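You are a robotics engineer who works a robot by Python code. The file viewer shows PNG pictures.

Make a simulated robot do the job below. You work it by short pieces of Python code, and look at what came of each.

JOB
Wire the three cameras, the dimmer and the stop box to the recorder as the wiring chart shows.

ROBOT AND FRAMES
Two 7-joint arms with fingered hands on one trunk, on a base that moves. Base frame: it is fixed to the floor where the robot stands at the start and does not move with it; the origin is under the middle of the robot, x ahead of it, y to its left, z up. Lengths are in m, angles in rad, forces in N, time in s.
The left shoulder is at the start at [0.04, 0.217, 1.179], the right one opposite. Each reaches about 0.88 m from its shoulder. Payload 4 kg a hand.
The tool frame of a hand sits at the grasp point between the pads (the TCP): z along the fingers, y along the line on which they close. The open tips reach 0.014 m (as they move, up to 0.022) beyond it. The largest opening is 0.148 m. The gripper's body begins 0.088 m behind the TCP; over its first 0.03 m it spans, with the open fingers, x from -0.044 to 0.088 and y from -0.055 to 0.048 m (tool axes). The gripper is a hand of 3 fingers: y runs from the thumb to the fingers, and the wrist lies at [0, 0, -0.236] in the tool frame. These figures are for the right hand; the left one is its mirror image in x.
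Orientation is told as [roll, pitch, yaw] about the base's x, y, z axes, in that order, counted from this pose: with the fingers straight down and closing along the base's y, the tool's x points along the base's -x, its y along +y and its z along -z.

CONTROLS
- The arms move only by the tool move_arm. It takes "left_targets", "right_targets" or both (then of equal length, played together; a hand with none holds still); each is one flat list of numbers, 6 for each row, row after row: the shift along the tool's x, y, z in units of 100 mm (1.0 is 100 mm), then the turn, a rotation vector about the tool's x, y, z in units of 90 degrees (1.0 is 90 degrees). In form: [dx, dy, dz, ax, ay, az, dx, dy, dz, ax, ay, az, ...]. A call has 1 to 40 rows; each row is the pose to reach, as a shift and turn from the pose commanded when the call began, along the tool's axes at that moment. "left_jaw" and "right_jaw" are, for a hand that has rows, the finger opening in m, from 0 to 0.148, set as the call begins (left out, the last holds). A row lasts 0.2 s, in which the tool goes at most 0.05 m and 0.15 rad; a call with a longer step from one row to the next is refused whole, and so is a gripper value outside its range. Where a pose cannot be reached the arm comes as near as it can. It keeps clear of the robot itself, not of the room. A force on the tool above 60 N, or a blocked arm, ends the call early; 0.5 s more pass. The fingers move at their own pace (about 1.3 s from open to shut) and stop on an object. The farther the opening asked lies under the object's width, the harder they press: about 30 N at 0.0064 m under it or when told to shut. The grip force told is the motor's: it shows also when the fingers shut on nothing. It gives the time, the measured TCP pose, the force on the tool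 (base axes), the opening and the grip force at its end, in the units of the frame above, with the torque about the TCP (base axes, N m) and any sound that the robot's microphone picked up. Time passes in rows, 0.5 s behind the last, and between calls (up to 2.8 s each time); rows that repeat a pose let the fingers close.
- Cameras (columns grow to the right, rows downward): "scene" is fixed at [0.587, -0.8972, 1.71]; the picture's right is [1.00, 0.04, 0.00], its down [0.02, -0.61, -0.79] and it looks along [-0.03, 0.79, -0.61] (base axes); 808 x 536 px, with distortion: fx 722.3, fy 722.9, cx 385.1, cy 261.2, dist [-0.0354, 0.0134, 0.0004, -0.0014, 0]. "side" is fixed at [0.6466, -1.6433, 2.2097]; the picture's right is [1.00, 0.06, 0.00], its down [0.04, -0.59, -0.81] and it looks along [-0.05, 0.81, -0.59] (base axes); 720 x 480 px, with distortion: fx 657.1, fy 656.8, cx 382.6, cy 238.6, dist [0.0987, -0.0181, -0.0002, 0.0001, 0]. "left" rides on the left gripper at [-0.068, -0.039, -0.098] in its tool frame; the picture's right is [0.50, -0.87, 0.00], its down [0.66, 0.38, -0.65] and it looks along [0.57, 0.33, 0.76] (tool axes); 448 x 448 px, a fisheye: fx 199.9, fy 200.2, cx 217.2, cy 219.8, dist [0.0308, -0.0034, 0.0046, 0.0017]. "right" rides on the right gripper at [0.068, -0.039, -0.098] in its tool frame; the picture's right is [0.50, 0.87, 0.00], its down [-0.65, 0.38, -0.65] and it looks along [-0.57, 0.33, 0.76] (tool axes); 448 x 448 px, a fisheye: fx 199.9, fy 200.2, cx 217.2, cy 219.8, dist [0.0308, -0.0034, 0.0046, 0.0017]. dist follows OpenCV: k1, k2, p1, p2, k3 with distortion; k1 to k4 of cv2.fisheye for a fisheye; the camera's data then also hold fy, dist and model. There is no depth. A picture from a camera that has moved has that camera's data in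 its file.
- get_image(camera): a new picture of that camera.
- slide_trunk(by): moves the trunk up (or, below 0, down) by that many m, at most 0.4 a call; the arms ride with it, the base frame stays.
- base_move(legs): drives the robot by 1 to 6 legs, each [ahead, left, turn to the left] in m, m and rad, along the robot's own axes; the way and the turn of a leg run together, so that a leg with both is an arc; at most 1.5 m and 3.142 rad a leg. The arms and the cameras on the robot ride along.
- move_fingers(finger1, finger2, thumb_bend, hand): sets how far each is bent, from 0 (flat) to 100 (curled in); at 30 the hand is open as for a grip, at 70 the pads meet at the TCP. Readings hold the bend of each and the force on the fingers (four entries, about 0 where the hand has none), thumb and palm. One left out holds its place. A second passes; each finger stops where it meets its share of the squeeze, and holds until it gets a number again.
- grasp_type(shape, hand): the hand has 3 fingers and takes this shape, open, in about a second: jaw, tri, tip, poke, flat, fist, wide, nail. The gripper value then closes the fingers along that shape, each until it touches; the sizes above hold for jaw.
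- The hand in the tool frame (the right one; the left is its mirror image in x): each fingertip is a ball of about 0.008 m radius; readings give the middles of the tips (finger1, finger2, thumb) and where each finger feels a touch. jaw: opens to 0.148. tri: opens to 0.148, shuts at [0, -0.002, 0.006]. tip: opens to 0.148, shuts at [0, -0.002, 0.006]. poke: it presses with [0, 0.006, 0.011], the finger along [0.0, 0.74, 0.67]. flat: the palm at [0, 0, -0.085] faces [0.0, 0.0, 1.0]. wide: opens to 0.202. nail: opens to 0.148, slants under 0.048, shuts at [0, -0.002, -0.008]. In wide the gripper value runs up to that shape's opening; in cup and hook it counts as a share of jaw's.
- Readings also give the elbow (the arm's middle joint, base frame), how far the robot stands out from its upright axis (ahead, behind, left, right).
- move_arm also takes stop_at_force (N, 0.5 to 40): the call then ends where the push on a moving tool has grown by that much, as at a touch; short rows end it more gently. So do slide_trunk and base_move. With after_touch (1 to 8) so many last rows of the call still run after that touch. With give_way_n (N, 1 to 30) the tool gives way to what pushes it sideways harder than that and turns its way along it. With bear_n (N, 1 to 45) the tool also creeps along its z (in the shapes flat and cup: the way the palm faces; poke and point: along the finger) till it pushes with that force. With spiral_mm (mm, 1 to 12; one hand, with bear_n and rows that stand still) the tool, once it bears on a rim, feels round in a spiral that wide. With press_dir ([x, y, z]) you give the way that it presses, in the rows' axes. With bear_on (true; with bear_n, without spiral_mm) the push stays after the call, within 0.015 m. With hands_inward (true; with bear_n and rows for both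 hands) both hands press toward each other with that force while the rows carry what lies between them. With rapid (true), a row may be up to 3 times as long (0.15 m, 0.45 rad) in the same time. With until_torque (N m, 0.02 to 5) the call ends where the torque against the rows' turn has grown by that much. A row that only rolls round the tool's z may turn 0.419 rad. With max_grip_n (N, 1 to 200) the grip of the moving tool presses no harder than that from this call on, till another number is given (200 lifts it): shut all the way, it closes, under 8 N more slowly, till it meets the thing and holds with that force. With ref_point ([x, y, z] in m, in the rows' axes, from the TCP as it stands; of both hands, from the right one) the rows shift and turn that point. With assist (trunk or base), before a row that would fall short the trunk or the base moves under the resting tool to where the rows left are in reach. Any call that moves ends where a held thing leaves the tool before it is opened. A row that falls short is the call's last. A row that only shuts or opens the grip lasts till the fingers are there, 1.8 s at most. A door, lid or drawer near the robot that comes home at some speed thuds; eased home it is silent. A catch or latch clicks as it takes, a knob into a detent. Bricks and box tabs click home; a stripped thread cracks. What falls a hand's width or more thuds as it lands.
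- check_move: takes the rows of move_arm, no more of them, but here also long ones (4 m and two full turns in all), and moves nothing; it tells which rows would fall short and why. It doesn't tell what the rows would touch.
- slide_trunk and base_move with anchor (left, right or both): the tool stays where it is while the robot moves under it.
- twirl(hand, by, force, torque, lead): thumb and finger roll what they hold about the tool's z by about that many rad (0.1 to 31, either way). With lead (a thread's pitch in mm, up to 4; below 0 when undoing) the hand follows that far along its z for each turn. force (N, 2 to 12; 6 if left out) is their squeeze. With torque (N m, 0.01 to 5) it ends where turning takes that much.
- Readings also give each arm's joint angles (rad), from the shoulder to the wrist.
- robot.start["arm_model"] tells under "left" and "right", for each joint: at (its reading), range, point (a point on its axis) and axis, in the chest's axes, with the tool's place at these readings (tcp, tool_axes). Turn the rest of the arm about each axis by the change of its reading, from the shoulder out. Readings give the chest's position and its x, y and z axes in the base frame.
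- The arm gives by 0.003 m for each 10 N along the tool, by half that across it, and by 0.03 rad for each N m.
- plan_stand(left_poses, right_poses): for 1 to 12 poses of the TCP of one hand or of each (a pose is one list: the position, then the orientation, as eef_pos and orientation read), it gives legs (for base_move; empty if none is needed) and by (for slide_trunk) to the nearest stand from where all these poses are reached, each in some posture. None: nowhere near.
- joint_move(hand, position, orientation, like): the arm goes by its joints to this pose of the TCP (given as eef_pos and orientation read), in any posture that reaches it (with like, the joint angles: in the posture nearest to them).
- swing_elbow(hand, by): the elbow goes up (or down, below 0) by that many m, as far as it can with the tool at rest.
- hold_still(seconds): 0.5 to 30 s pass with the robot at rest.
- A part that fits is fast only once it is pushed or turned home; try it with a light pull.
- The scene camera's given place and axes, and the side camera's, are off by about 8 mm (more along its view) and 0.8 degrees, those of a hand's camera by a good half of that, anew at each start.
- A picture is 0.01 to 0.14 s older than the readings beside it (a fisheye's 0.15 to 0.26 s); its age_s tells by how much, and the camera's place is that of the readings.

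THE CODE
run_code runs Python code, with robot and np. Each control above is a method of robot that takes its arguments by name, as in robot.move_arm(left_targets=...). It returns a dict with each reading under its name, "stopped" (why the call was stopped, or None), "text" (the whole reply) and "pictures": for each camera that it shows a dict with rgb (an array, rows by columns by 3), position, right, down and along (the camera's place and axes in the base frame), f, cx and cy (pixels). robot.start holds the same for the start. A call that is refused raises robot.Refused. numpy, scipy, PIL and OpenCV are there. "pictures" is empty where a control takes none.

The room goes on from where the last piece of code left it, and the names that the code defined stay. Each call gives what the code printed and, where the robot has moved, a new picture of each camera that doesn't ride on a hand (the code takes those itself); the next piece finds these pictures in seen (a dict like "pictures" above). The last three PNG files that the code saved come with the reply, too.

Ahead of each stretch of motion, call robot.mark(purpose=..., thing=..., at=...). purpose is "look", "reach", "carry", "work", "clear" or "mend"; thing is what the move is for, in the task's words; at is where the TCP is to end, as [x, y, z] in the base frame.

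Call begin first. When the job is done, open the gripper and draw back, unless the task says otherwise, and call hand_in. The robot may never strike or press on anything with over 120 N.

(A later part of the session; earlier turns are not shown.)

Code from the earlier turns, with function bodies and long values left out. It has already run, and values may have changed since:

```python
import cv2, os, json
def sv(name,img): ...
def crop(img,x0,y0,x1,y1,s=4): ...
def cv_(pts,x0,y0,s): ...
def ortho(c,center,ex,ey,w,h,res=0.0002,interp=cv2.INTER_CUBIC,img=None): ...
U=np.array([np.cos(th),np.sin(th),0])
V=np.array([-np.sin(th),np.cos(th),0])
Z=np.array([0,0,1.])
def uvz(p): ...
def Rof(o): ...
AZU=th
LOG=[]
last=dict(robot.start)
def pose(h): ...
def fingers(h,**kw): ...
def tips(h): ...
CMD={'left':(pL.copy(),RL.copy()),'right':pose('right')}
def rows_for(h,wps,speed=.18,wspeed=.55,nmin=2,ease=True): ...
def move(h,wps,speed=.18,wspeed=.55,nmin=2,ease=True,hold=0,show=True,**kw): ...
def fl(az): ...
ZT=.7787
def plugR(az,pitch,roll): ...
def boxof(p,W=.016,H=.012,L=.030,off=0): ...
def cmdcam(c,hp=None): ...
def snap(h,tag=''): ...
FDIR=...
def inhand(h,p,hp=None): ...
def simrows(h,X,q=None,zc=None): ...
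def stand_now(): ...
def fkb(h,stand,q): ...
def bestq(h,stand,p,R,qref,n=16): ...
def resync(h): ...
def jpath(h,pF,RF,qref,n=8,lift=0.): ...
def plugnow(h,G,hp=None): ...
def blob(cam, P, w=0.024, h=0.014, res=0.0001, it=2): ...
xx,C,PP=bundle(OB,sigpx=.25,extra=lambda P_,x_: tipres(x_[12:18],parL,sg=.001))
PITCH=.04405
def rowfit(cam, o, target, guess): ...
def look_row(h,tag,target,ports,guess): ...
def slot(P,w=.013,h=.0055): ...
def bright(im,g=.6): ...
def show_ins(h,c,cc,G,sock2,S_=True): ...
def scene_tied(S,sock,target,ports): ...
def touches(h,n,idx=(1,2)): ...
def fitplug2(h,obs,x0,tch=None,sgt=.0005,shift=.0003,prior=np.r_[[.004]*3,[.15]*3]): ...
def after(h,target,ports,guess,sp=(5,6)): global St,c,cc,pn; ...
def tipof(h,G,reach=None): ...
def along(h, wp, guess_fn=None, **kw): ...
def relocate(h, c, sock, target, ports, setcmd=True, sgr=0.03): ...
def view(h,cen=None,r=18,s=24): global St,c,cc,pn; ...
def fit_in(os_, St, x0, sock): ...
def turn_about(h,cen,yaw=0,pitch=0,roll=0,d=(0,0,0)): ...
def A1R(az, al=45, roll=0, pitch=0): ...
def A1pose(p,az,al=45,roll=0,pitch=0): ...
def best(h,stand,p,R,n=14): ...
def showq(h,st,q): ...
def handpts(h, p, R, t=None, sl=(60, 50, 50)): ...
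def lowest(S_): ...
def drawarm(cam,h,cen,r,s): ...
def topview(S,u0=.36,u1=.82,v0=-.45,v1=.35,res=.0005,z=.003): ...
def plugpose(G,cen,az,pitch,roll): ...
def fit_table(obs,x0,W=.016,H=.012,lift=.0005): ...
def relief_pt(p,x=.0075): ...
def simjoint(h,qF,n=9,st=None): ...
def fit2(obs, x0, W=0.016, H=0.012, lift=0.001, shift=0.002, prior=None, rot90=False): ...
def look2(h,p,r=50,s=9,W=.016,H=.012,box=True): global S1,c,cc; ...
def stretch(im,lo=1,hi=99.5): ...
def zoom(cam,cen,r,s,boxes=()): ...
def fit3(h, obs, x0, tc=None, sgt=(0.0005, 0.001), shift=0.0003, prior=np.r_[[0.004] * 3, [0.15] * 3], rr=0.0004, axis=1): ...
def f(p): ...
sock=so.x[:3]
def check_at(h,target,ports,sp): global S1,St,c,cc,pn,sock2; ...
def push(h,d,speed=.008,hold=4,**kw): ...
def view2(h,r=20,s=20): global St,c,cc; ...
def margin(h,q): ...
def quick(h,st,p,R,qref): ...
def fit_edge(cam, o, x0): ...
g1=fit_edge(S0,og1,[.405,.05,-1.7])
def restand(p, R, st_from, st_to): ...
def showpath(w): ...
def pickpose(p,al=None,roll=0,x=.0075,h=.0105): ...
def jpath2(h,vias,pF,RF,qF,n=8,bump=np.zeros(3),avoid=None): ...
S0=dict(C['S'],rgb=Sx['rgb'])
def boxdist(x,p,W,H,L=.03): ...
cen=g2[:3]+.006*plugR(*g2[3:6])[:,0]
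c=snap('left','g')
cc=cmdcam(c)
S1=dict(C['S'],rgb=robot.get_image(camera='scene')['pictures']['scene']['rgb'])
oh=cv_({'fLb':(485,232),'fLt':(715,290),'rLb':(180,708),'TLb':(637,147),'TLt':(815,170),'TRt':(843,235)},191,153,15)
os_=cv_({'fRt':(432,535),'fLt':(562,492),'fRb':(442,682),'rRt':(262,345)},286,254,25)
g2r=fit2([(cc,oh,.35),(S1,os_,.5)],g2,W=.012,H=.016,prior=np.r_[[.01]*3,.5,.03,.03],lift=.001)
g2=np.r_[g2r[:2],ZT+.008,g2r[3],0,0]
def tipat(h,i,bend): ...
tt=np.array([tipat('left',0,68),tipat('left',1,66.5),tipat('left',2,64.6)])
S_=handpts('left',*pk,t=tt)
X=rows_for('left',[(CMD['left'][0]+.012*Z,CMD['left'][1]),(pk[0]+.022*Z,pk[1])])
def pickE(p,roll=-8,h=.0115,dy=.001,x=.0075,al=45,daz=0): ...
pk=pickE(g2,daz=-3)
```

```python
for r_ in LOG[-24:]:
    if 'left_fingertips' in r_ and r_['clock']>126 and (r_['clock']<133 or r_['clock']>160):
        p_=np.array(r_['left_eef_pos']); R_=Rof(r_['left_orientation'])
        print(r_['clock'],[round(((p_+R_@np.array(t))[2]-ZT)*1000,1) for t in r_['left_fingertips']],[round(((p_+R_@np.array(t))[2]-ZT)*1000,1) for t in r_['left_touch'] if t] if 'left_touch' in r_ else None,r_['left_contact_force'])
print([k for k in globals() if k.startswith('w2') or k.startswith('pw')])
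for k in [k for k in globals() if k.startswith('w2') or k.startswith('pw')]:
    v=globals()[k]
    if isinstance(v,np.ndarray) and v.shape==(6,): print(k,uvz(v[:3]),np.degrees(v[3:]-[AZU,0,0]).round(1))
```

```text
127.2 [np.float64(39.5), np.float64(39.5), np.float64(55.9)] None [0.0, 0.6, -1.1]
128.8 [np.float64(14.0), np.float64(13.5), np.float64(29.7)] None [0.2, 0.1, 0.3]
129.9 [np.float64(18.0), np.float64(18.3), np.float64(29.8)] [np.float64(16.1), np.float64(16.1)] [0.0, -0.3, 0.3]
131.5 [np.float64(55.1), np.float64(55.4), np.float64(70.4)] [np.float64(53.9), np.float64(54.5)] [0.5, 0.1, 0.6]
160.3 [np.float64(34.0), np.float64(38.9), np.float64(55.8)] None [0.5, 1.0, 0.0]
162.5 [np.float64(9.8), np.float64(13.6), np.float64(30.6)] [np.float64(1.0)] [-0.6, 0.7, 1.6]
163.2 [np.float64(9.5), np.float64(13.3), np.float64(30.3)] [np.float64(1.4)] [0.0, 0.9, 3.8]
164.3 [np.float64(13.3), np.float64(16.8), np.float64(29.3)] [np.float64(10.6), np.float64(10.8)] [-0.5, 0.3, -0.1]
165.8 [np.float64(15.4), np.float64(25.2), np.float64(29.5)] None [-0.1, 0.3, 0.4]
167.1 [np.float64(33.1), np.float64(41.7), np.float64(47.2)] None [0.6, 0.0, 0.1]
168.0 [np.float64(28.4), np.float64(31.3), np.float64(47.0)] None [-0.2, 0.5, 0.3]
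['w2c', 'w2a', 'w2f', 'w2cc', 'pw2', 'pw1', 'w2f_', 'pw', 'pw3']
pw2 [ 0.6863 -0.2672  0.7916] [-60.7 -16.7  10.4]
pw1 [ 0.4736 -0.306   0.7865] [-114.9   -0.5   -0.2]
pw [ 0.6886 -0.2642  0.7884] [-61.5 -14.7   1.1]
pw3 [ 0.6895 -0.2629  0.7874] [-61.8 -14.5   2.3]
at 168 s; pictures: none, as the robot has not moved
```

```python
r=fingers('left',finger2=65.8); print(last['left_fingertips'])
def pick_from_tips(h,p,roll=-8,al=45,daz=0,back=.0078,dy=0.,zlow=.0100):
    R=A1R(np.degrees(p[3]-AZU)+daz,al,roll); t=np.array(last[h+'_fingertips'])[:2]; w=t@R.T
    f,l=fl(p[3]); P=p[:3]-f*(.015+back)+l*dy; m=w.mean(0)
    pt=P-m
    # along the plug, judge by the tips' place when they meet the relief
    m2=R@np.array([0,.0060,.0056]); pt=pt+f*((m-m2)@f)
    pt[2]=ZT+zlow-w[:,2].min(); return pt,R
pk=pick_from_tips('left',g2,daz=-3)
print([(((pk[0]+pk[1]@np.array(t))-g2[:3])@plugR(*g2[3:6])*1000).round(1) for t in last['left_fingertips']])
r=move('left',[(pk[0]+.008*Z,pk[1]),pk],speed=.02,hold=2)
tips('left'); print(last['left_fingertips'],uvz(last['left_torque']))
look2('left',g2,W=.012,H=.016)
```

```text
bend [68.0, 65.0, 64.0] rho [0.0112 0.0174 0.0192] z [0.006  0.0056 0.0063] ff [0.0, 0.0, 0.1, 0.1, 0.0, 0.0] w 0.0112 gf 0.1 {'left_touch': [[-0.0074, 0.004, 0.0085], [-0.0028, 0.0044, 0.0088], None]}
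[[-0.0095, 0.006, 0.006], [0.0154, 0.0082, 0.0056], [-0.0005, -0.0192, 0.0063]]
[array([-22. ,  12.4,   2. ]), array([-25.2, -12.4,   4.2]), array([-4.4,  5. , 20.7])]
t 170.9 left uvz [0.4371 0.0662 0.7989] F [0.7 0.1 0.2] w 0.0112 gf 0.4 q [ 0.32  1.6  -1.15  1.5  -0.84  1.23 -2.4 ]
  rows 7 err mm [-1.3  0.4  0.5] rot [0.004 0.005 0.003]
bend [68.0, 64.0, 64.0] rho [0.0112 0.0183 0.0192] z [0.006  0.0057 0.0063] ff [0.0, 0.5, 0.0, 0.1, 0.1, 0.1] w 0.0112 gf 0.4 {'left_touch': [None, [0.0303, 0.0203, 0.001], None]}
[[-0.0095, 0.006, 0.006], [0.0156, 0.0095, 0.0057], [-0.0005, -0.0192, 0.0063]] [0.0395 0.0155 0.04  ]
crop origin 161 148 scale 9 size 900 
crop origin 270 241 scale 15 size 900
at 171 s; pictures: scene, side, a.png
```

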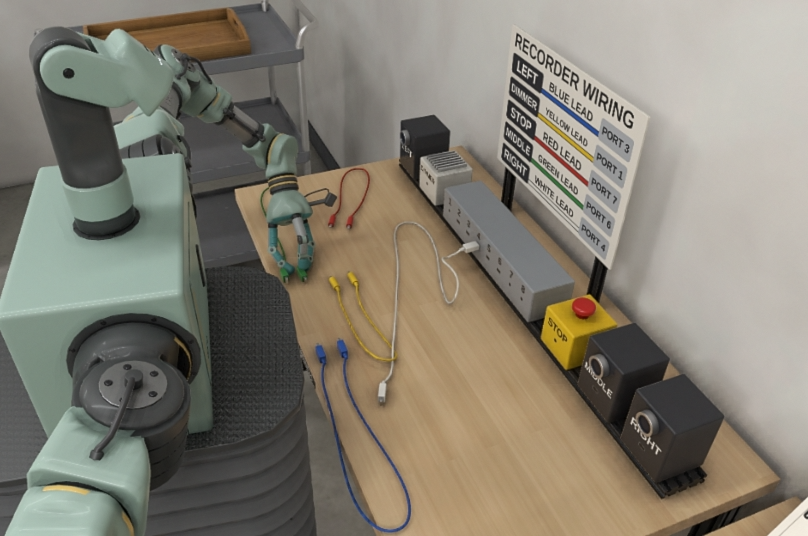

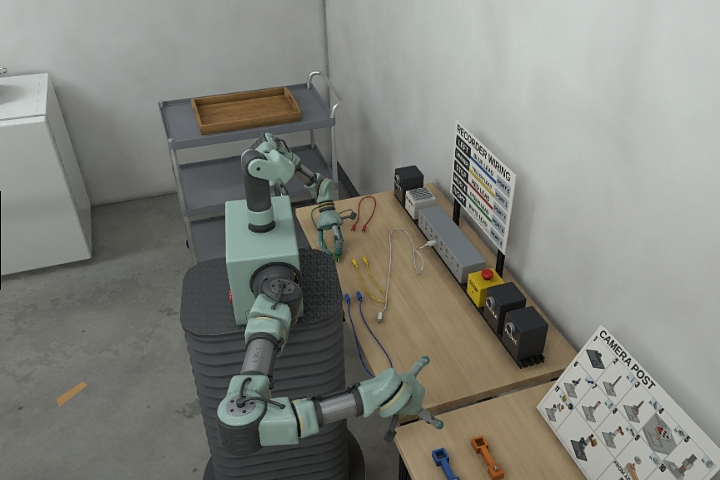

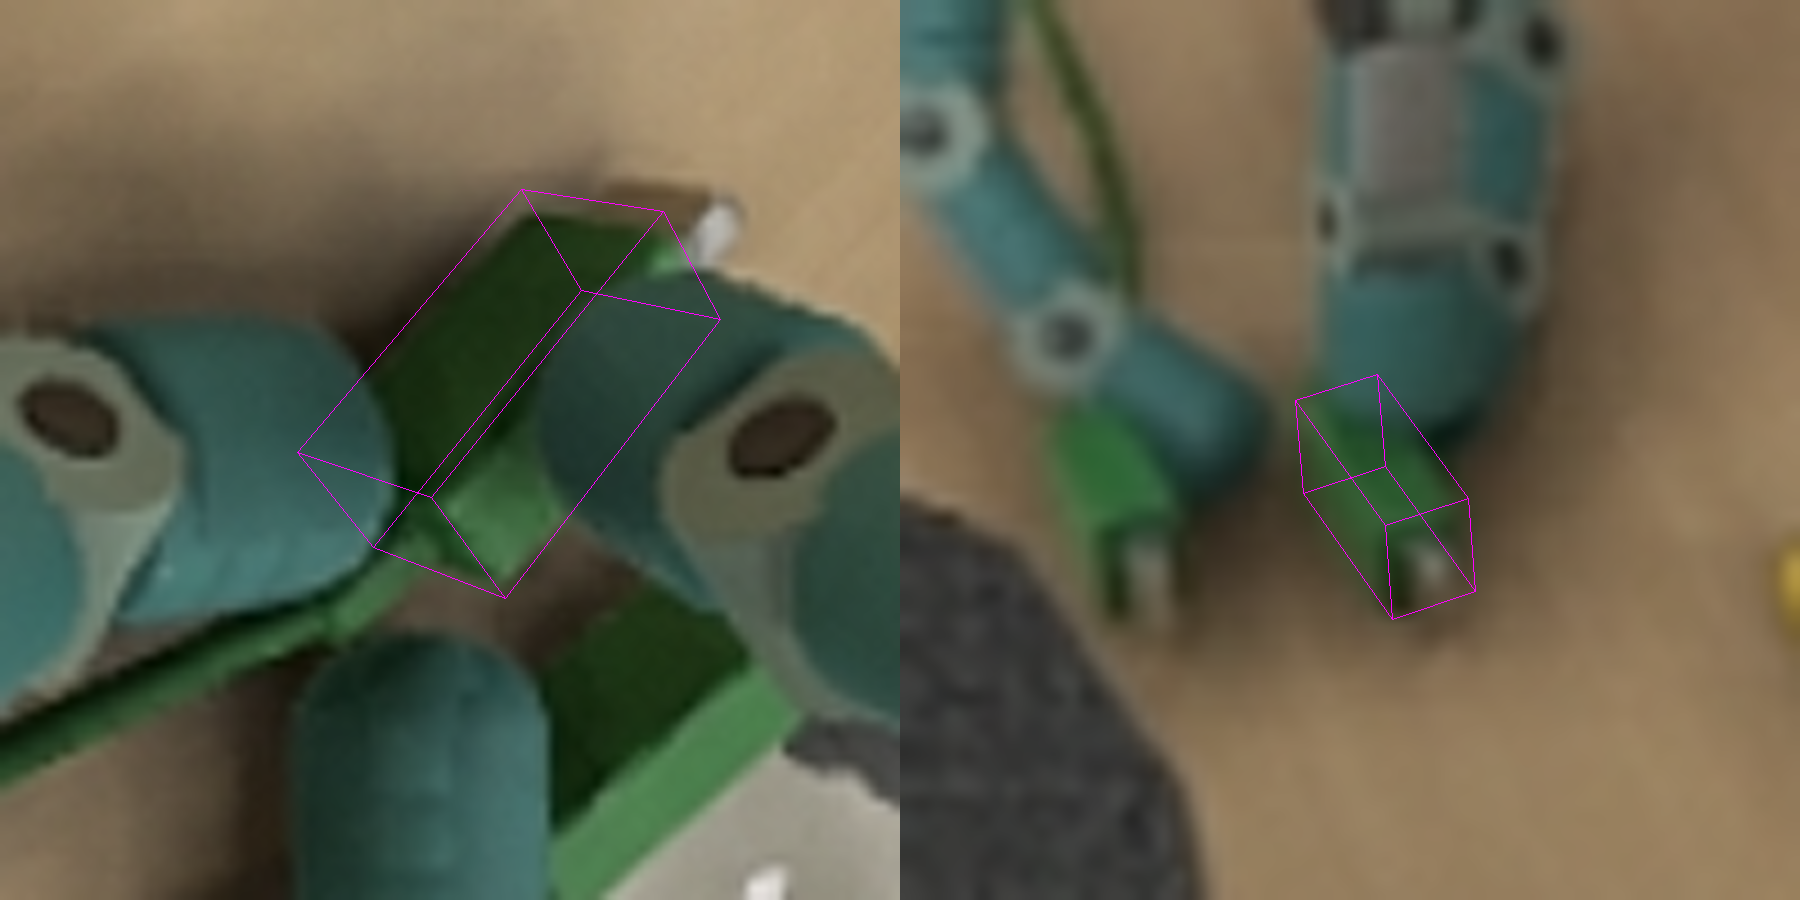

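```python
r=fingers('left',finger2=67); print(last['left_fingertips'])
f_,l_=fl(g2[3]); d=uvz(-l_*.0008)*1000
r=push('left',(d[0],d[1],-1.5),hold=0)
pt,Rt=CMD['left']
print([(((pt+Rt@np.array(t))-g2[:3])@plugR(*g2[3:6])*1000).round(1) for t in last['left_fingertips']])
look2('left',g2,W=.012,H=.016)
```

```text
bend [68.0, 67.0, 64.0] rho [0.0112 0.0133 0.0192] z [0.006  0.0063 0.0063] ff [0.0, 0.1, 0.0, 0.1, 0.0, 0.1] w 0.0112 gf 0.4 {'left_touch': [None, [0.0303, 0.0203, 0.001], None]}
[[-0.0095, 0.006, 0.006], [0.012, 0.0057, 0.0063], [-0.0005, -0.0192, 0.0063]]
t 173.3 left uvz [0.4379 0.0653 0.7979] F [-0.3  0.8  3.7] w 0.0109 gf 2.4 q [ 0.32  1.59 -1.16  1.5  -0.84  1.23 -2.4 ]
  rows 2 err mm [ 0.3 -0.4  1. ] rot [0.004 0.004 0.003]
bend [69.0, 67.0, 64.0] rho [0.0113 0.0138 0.0192] z [0.0048 0.0056 0.0063] ff [2.7, 1.0, 0.0, 0.1, 0.1, 0.2] w 0.0109 gf 2.4 {'left_touch': [[-0.0119, 0.0108, 0.0102], [0.028, 0.017, -0.0003], None]}
torque [0.017 0.014 0.01 ] [[-0.0101, 0.005, 0.0048], [0.0119, 0.007, 0.0056], [-0.0005, -0.0192, 0.0063]]
[array([-22.1,  12.4,   2. ]), array([-24.1,  -9.6,   3.1]), array([-4.4,  4.2, 19.2])]
crop origin 162 148 scale 9 size 900 
crop origin 270 241 scale 15 size 900
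at 174 s; pictures: scene, side, a.png
```

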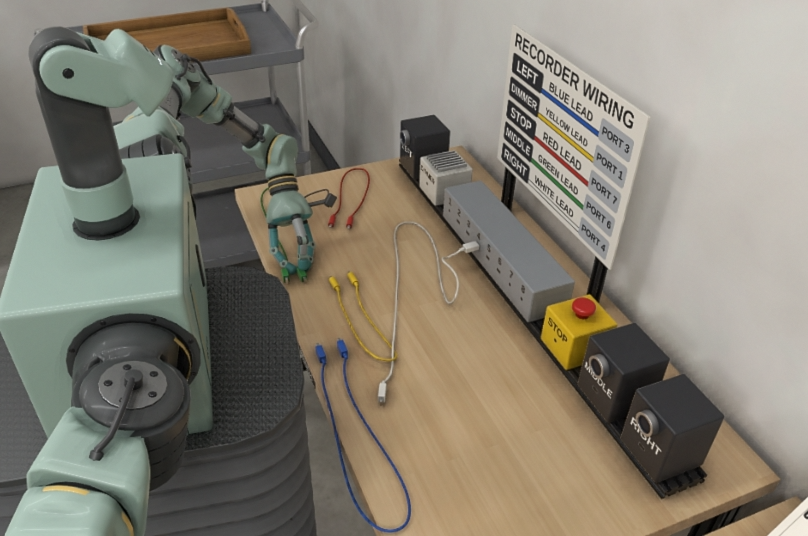

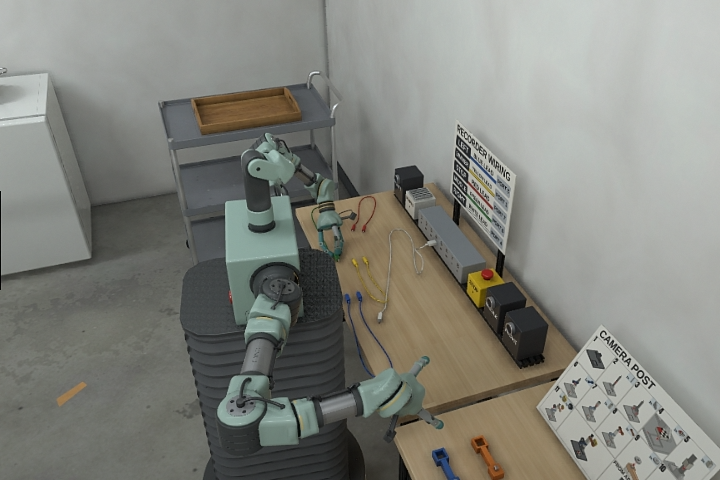

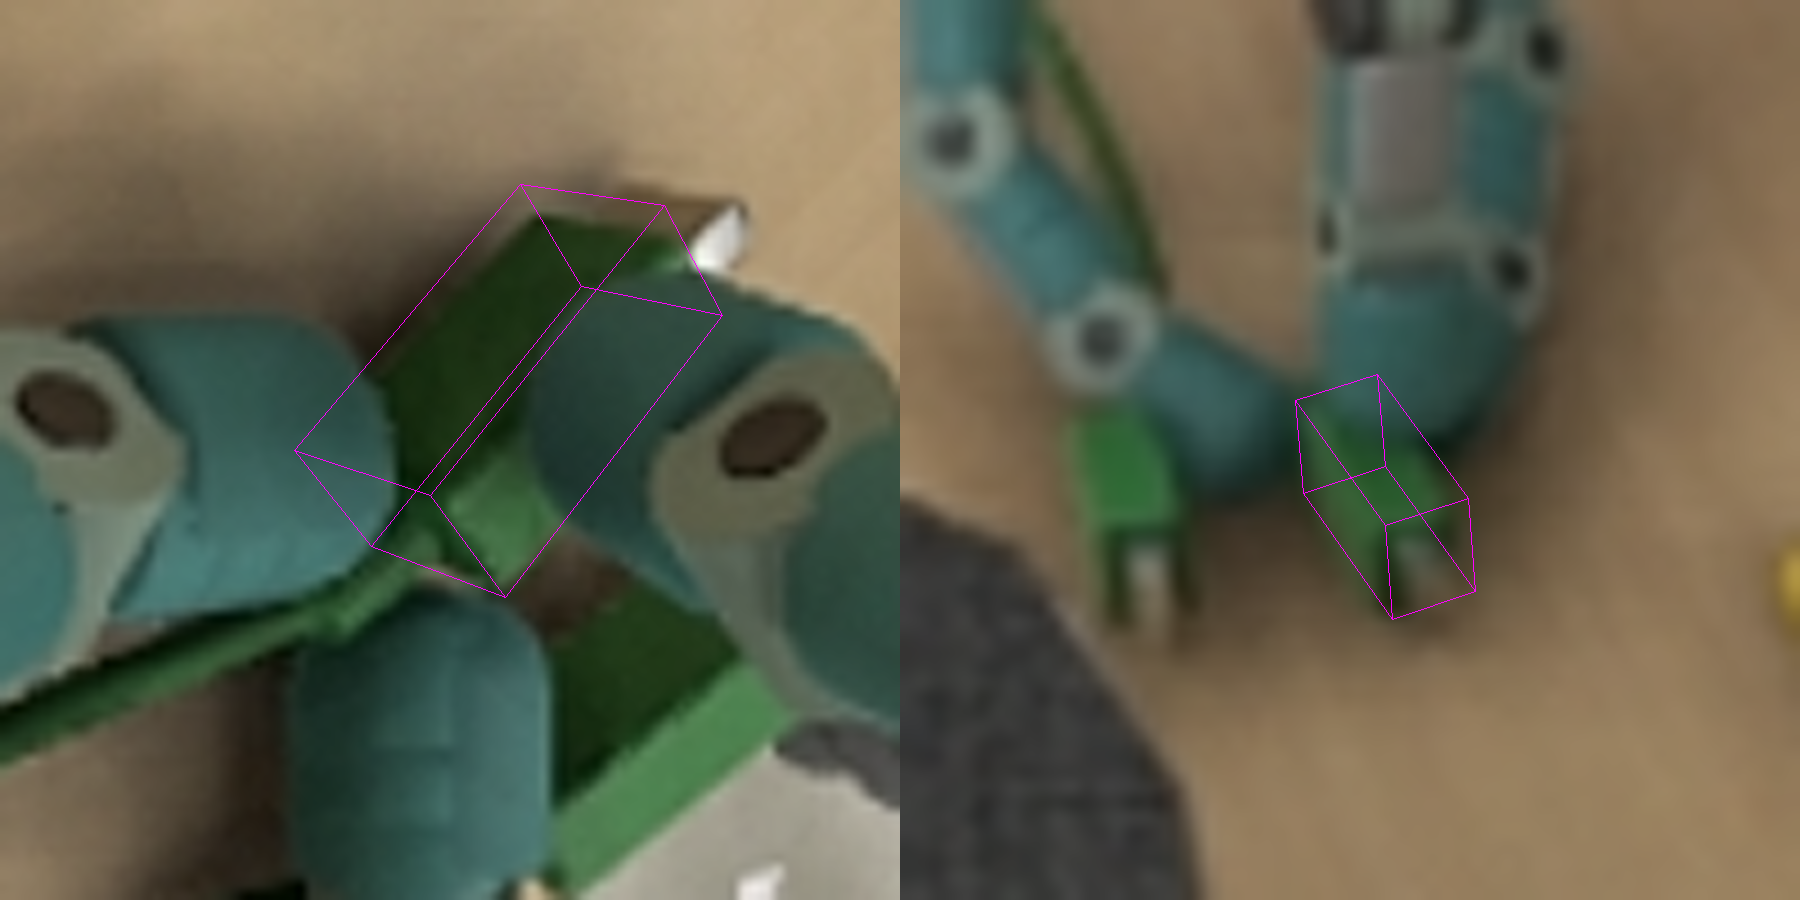

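```python
r=fingers('left',finger1=74,finger2=74)
print(last['left_fingertips'],uvz(last['left_contact_force']))
pt,Rt=CMD['left']
print([(((pt+Rt@np.array(t))-g2[:3])@plugR(*g2[3:6])*1000).round(1) for t in last['left_fingertips']])
print([(((pt+Rt@np.array(t))-g2[:3])@plugR(*g2[3:6])*1000).round(1) for t in last['left_touch'] if t])
look2('left',g2,W=.012,H=.016)
```

```text
bend [70.0, 70.0, 64.0] rho [0.0094 0.0081 0.0192] z [0.0041 0.005  0.0063] ff [5.5, 6.3, 0.0, 0.1, 0.1, 0.1] w 0.0082 gf 6.1 {'left_touch': [[-0.0029, 0.0035, 0.006], [0.0029, 0.0037, 0.0052], None]}
[[-0.0091, 0.0025, 0.0041], [0.0079, 0.0019, 0.005], [-0.0005, -0.0192, 0.0063]] [-0.2164 -0.9966  0.4   ]
[array([-20.9,  11.6,   4.3]), array([-20.7,  -5.3,   6.5]), array([-4.4,  4.2, 19.2])]
[array([-20.6,   5.2,   3.2]), array([-21.6,  -0.5,   4.4])]
crop origin 162 148 scale 9 size 900 
crop origin 270 241 scale 15 size 900
at 174 s; pictures: scene, side, a.png
```

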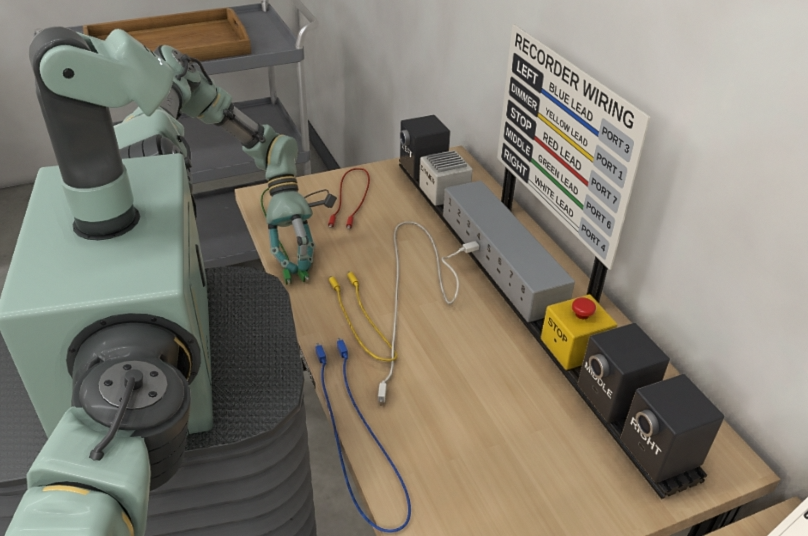

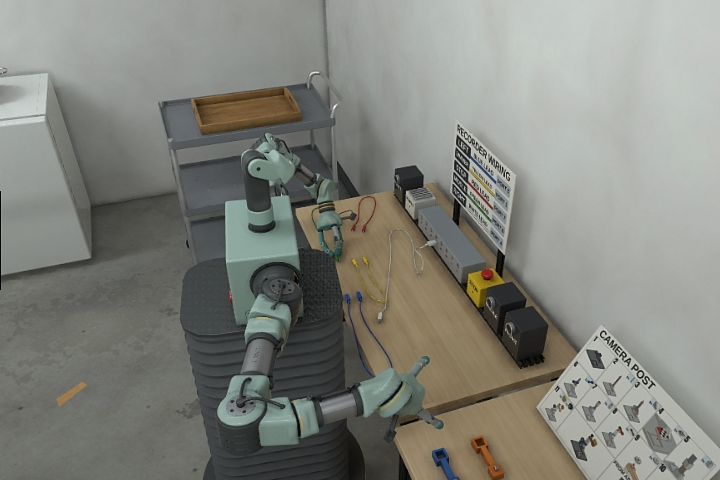

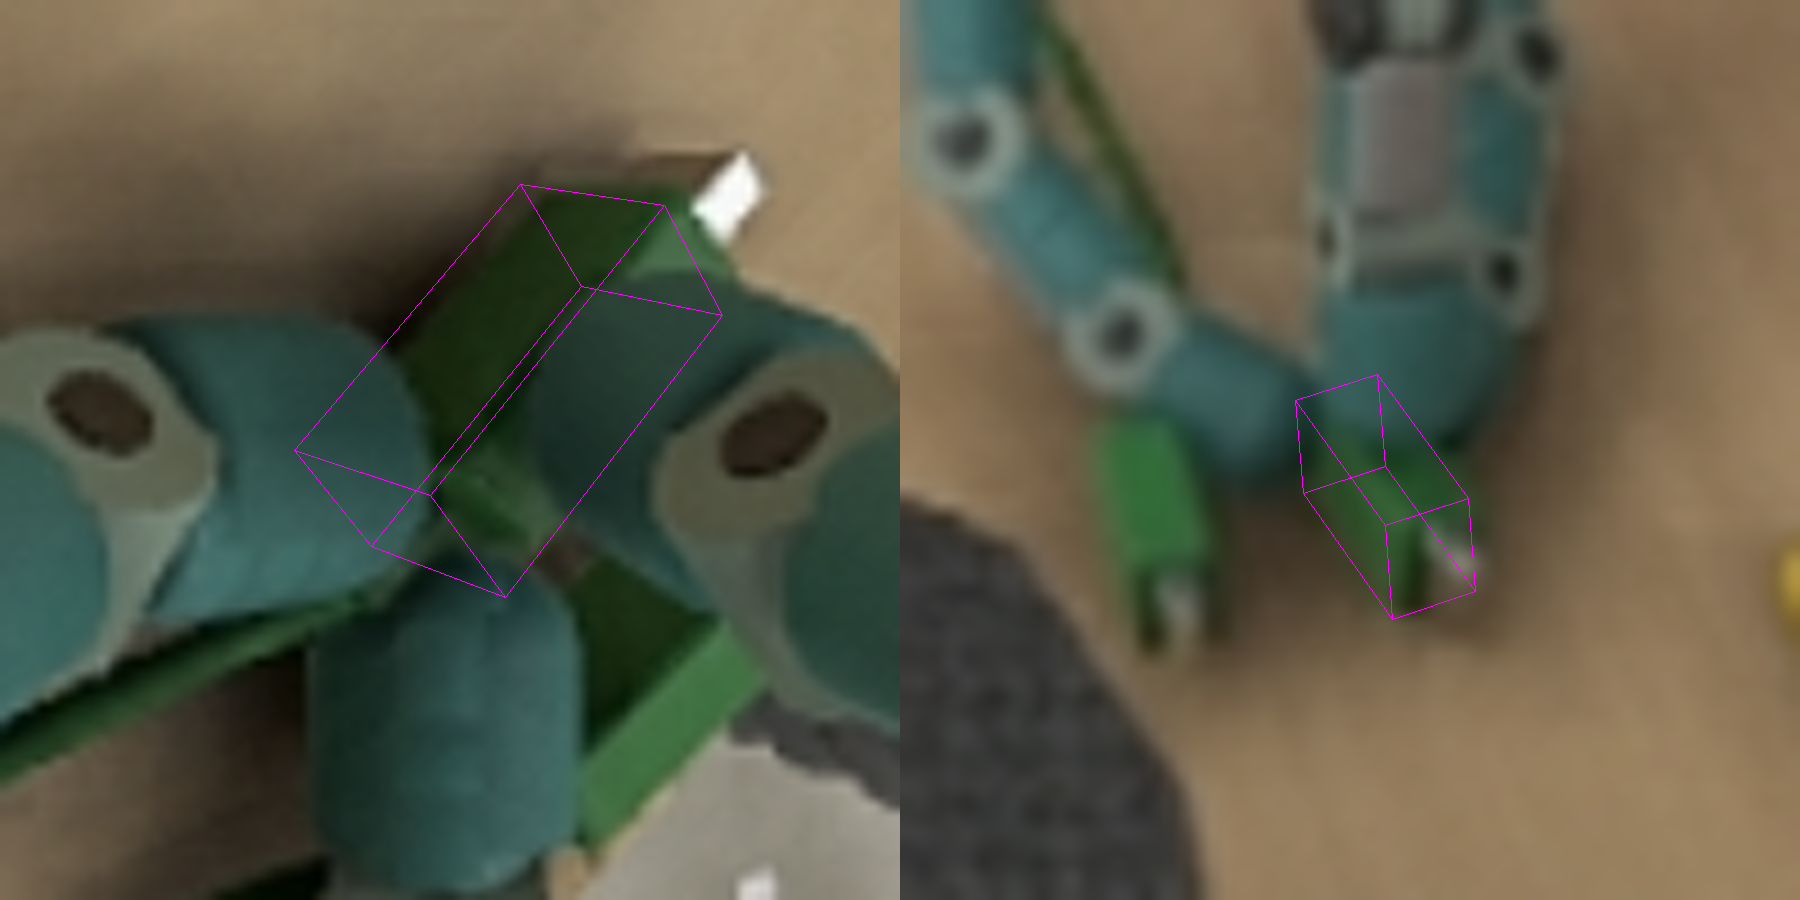

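```python
robot.mark(purpose='carry',thing='green lead plug to recorder port 6',at=[float(a) for a in sock-2*PITCH*V-.04*U])
pt,Rt=CMD['left']
r=move('left',[(pt+.05*Z+.008*U,Rt)],speed=.07,hold=2)
tips('left'); print(last['left_fingertips'])
gl=g2.copy(); gl[:3]+=.053*Z+.008*U+f_*.003+l_*.002
look2('left',gl,W=.012,H=.016)
```

```text
t 175.8 left uvz [0.4457 0.0655 0.8477] F [ 0.2  0.5 -0.6] w 0.0082 gf 6.3 q [ 0.35  1.68 -1.1   1.58 -0.87  1.29 -2.33]
  rows 6 err mm [ 0.1 -0.2  0.8] rot [0.004 0.004 0.003]
bend [70.0, 70.0, 64.0] rho [0.0094 0.0081 0.0192] z [0.0041 0.005  0.0063] ff [5.8, 6.2, 0.0, 0.0, 0.1, 0.0] w 0.0082 gf 6.3 {'left_touch': [[-0.0035, 0.0026, 0.0054], [0.0038, 0.0033, 0.0054], None]}
[[-0.0091, 0.0025, 0.0041], [0.0079, 0.0019, 0.005], [-0.0005, -0.0192, 0.0063]]
crop origin 166 144 scale 9 size 900 
crop origin 274 220 scale 15 size 900
at 176 s; pictures: scene, side, a.png
```

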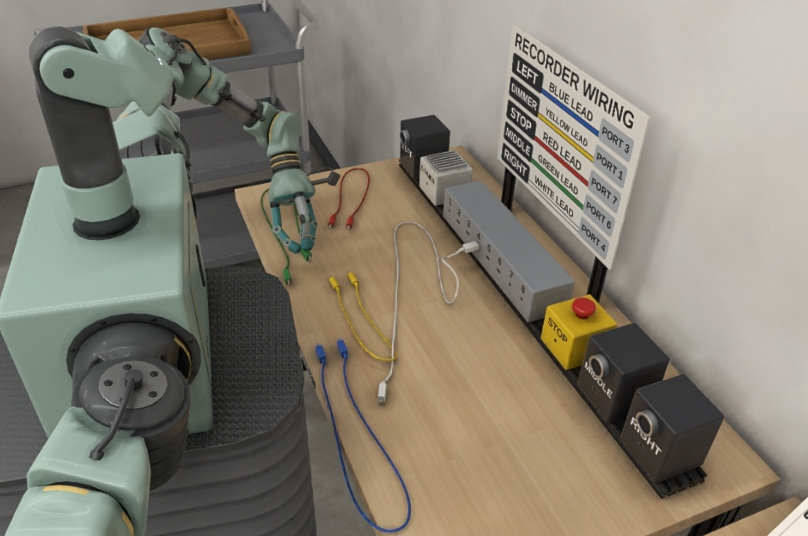

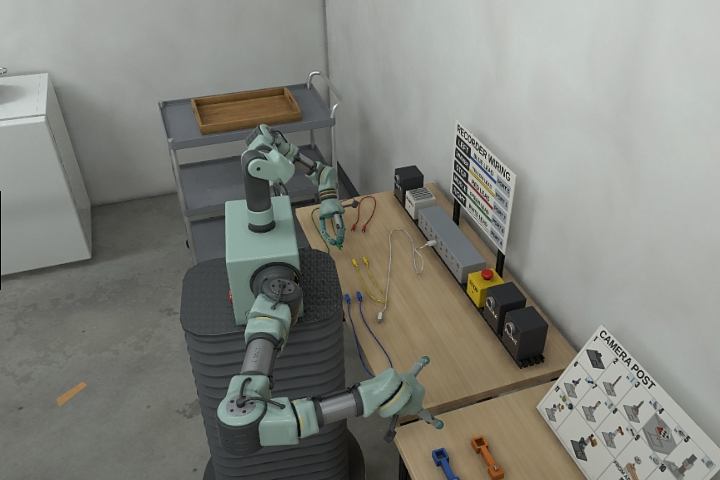

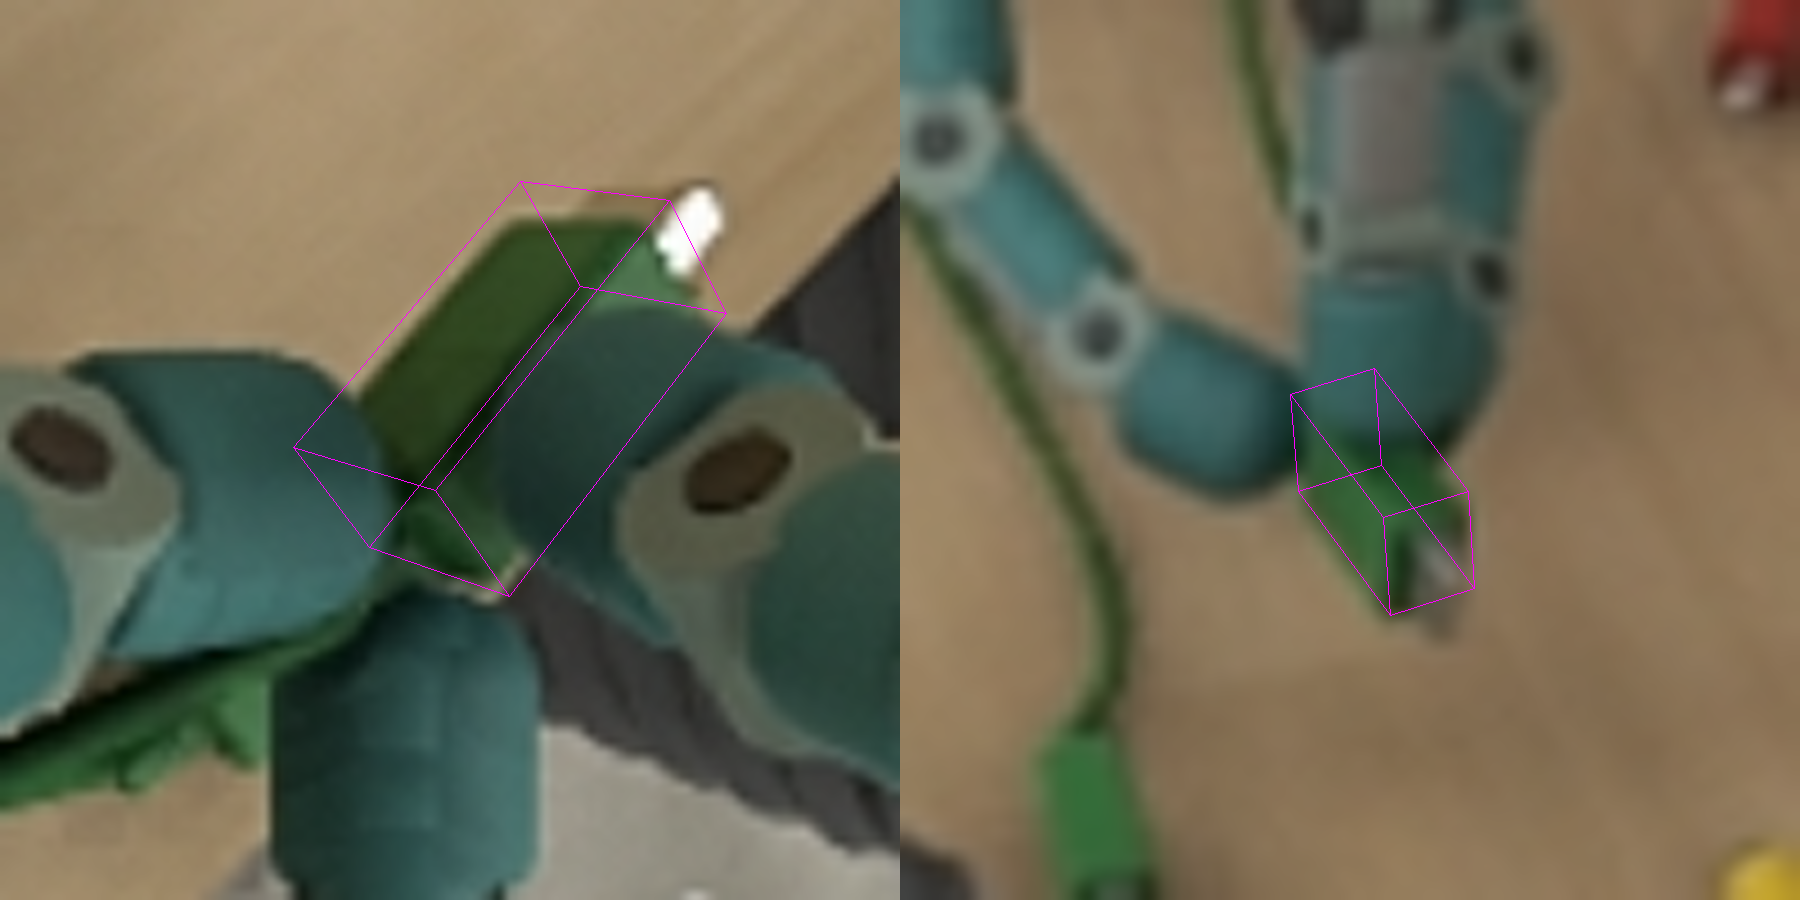

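```python
c=snap('left','g'); cc=cmdcam(c); S1=dict(C['S'],rgb=robot.get_image(camera='scene')['pictures']['scene']['rgb'])
sv('a.png',np.hstack([zoom(cc,gl[:3]+.002*f_,30,15),zoom(S1,gl[:3]+.005*f_,15,30)]))
```

```text
crop origin 194 153 scale 15 size 900 
crop origin 292 239 scale 30 size 900
at 176 s; pictures: a.png
```

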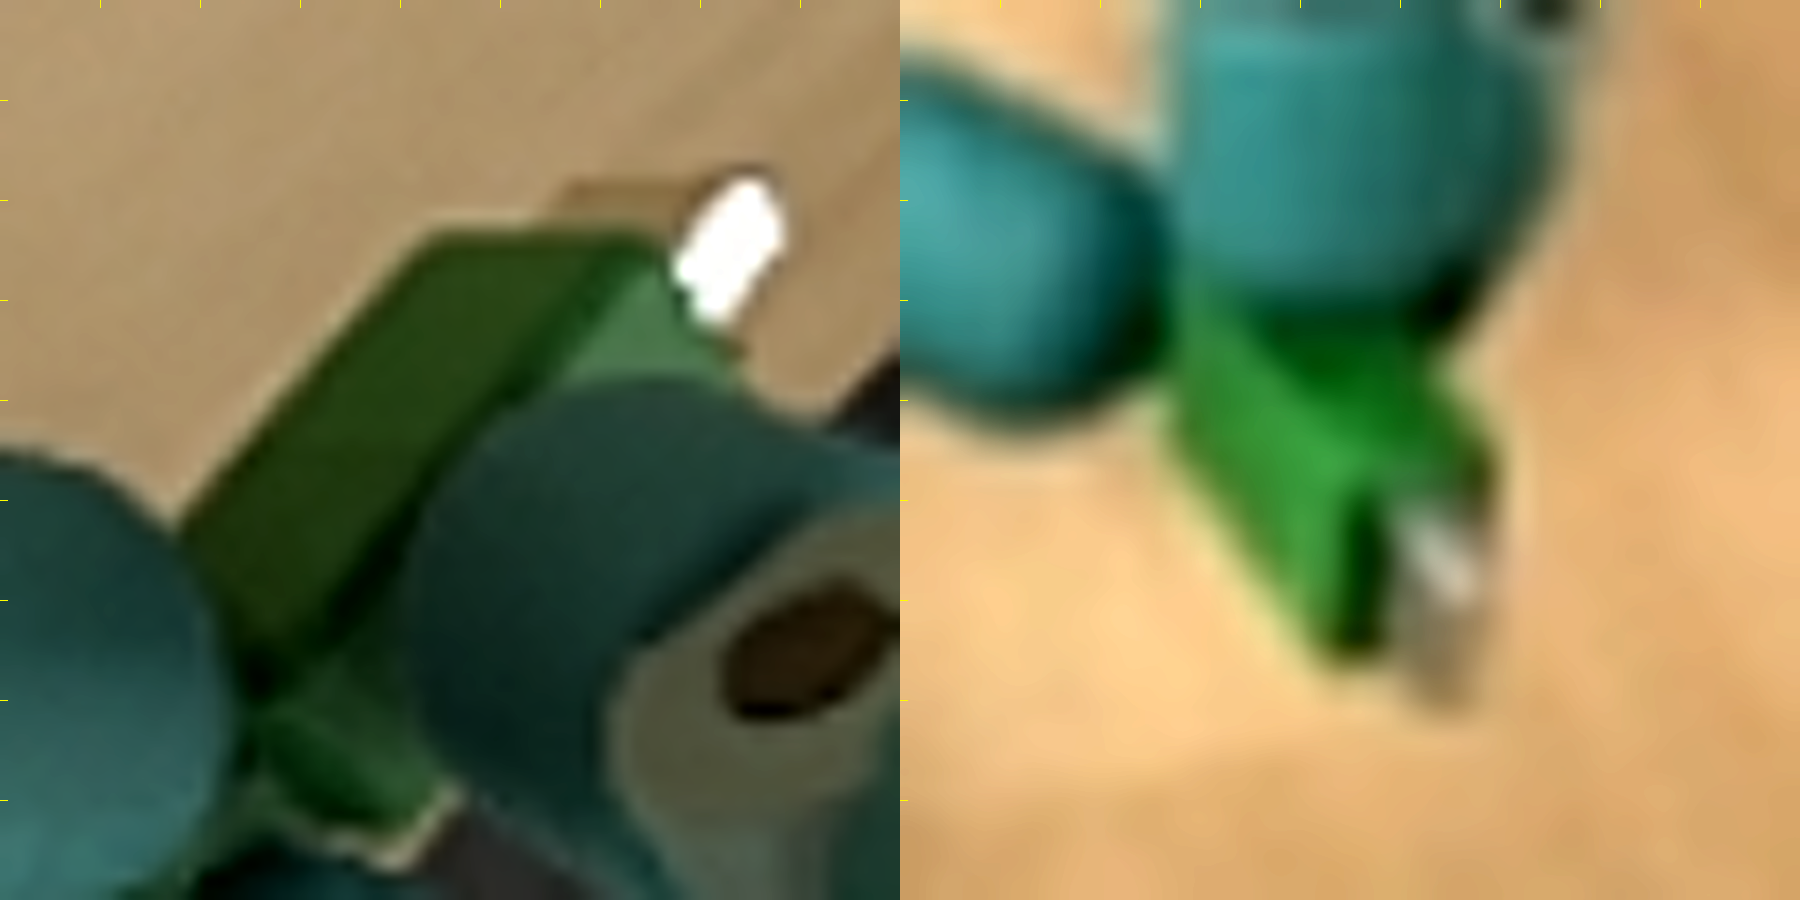

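```python
oh=cv_({'fLb':(428,228),'fLt':(640,235),'rRt':(400,848),'rLt':(280,690),'TLb':(570,183),'TLt':(748,168),'TRt':(792,232)},194,153,15)
os_=cv_({'fRt':(450,490),'fLt':(600,450),'fRb':(425,672),'rRb':(268,440),'TRb':(530,720)},292,239,30)
gh=fit2([(cc,oh,.35),(S1,os_,.5)],gl,W=.012,H=.016,prior=np.r_[[.01]*3,.3,.3,.3],lift=0,shift=.0015)
pt,Rt=CMD['left']
print([(((pt+Rt@np.array(t))-gh[:3])@plugR(*gh[3:6])*1000).round(1) for t in last['left_fingertips']])
print([(((pt+Rt@np.array(t))-gh[:3])@plugR(*gh[3:6])*1000).round(1) for t in touches('left',2,(0,1))])
Ge=inhand('left',gh); print(Ge[0],Ge[1].round(3))
sv('a.png',np.hstack([zoom(cc,gh[:3]-.003*plugR(*gh[3:6])[:,0],45,10,[boxof(gh,.012,.016),boxof(gh,.0045,.012,.009,.0195)]),zoom(S1,gh[:3],30,15,[boxof(gh,.012,.016),boxof(gh,.0045,.012,.009,.0195)])]))
```

```text
centre [0.4453 0.0407 0.8372] az -85.0 pitch -2.2 roll -5.5 rms 0.95 sd [0.3 0.7 0.8] [0.6 0.5 1. ] shift [2.2 0.6 0.2]
[array([-23.8,  10.5,   3.9]), array([-23.1,  -6.5,   4.5]), array([-7.6,  2.2, 18.7])]
[array([-23.1,   4.5,   2.7]), array([-23.8,  -2. ,   2.9])]
[ 0.0007 -0.0106  0.0246] [[-0.021 -0.999  0.044]
 [-0.682 -0.018 -0.732]
 [ 0.731 -0.045 -0.68 ]]
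crop origin 174 145 scale 10 size 900 
crop origin 275 223 scale 15 size 900
at 176 s; pictures: a.png
```

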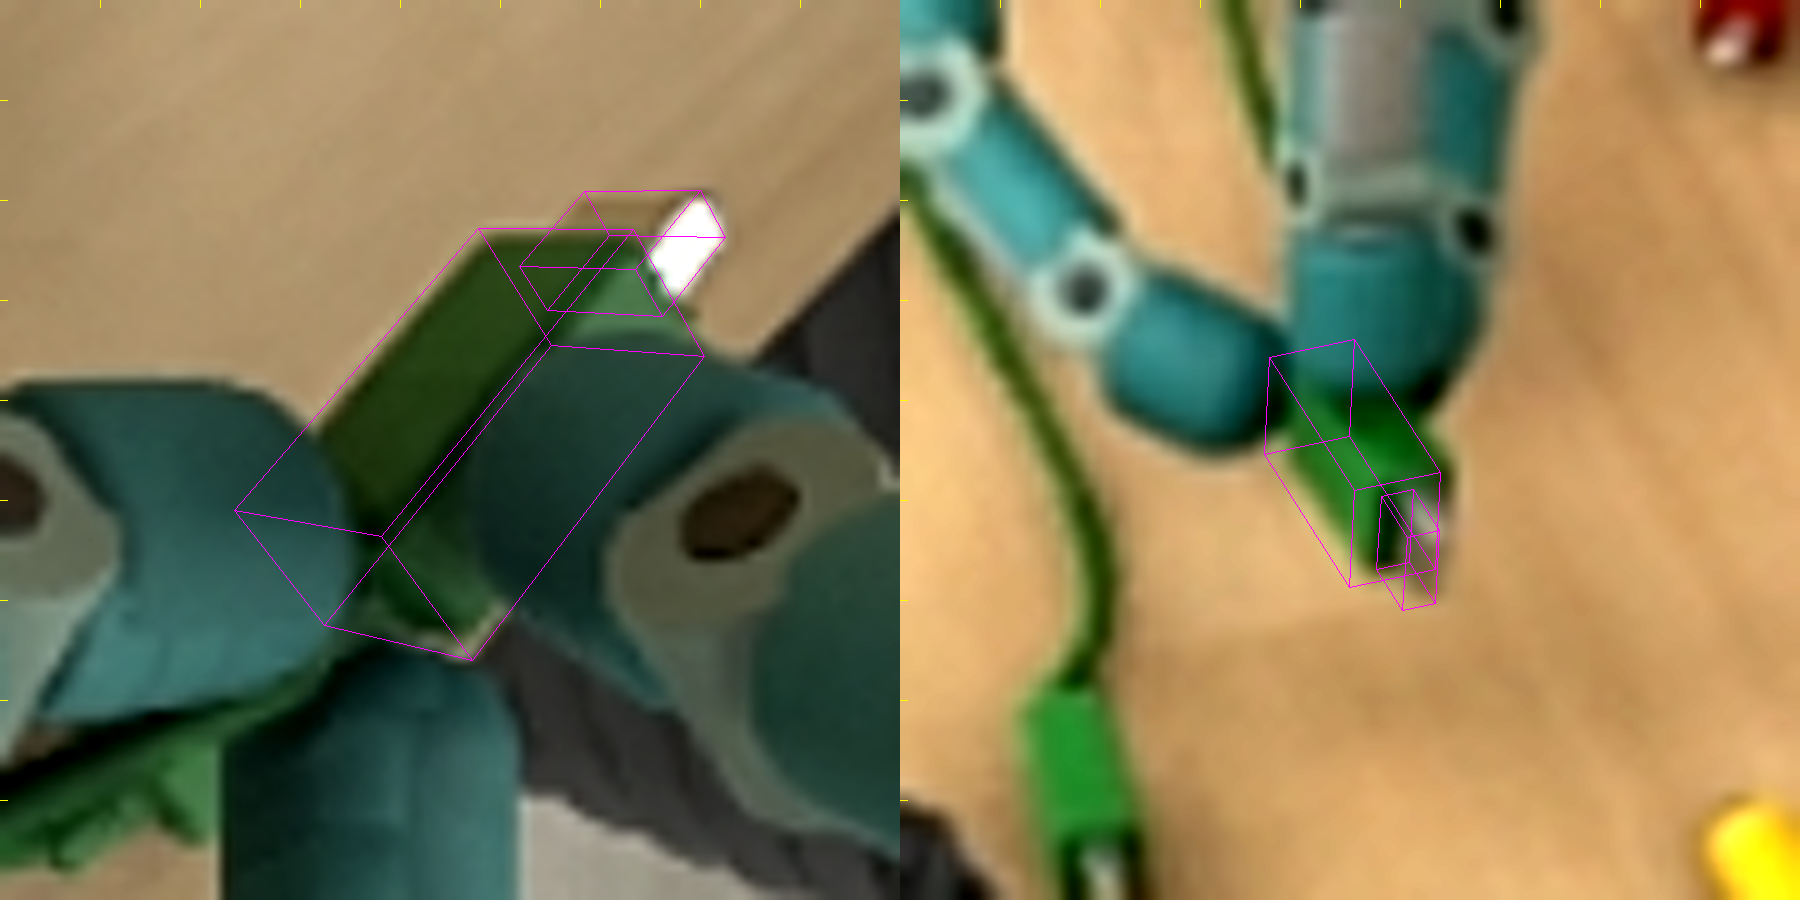

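```python
def axisview(cam,h,z0=-.36,z1=.03,w=.2,res=.0004):
    p,R=pose(h); ax=R[:,2]; mid=p+ax*(z0+z1)/2
    v=mid-cam['position']; side=np.cross(ax,v); side/=np.linalg.norm(side)
    im=ortho(cam,mid,ax,side,z1-z0,w,res).copy()
    for z in np.arange(np.ceil(z0*50)/50,z1,.02):
        x=int((z-z0)/res); cv2.line(im,(x,0),(x,10),(255,0,255),1); cv2.putText(im,'%d'%round(z*1000),(x-14,24),0,.4,(255,0,255),1)
    for y in(-.055,-.05,0,.05,.055):
        yy=int((y+w/2)/res)
        for x in range(0,im.shape[1],12): cv2.line(im,(x,yy),(x+3,yy),(255,0,255) if abs(y)!=.055 else (255,255,0),1)
    print('side dir in tool',(side@R).round(2),'view angle to axis',np.degrees(np.arccos(abs(v@ax)/np.linalg.norm(v))).round())
    return im
D1=dict(C['D'],rgb=robot.get_image(camera='side')['pictures']['side']['rgb'])
sv('a.png',np.vstack([axisview(S1,'left'),axisview(D1,'right')]))
sv('b.png',np.vstack([axisview(S0,'left') if False else crop(S0['rgb'],180,90,430,270,5)]))
```

```text
side dir in tool [-0.94 -0.33 -0.  ] view angle to axis 75.0
side dir in tool [-0.75  0.66  0.  ] view angle to axis 14.0
at 176 s; pictures: a.png, b.png
```

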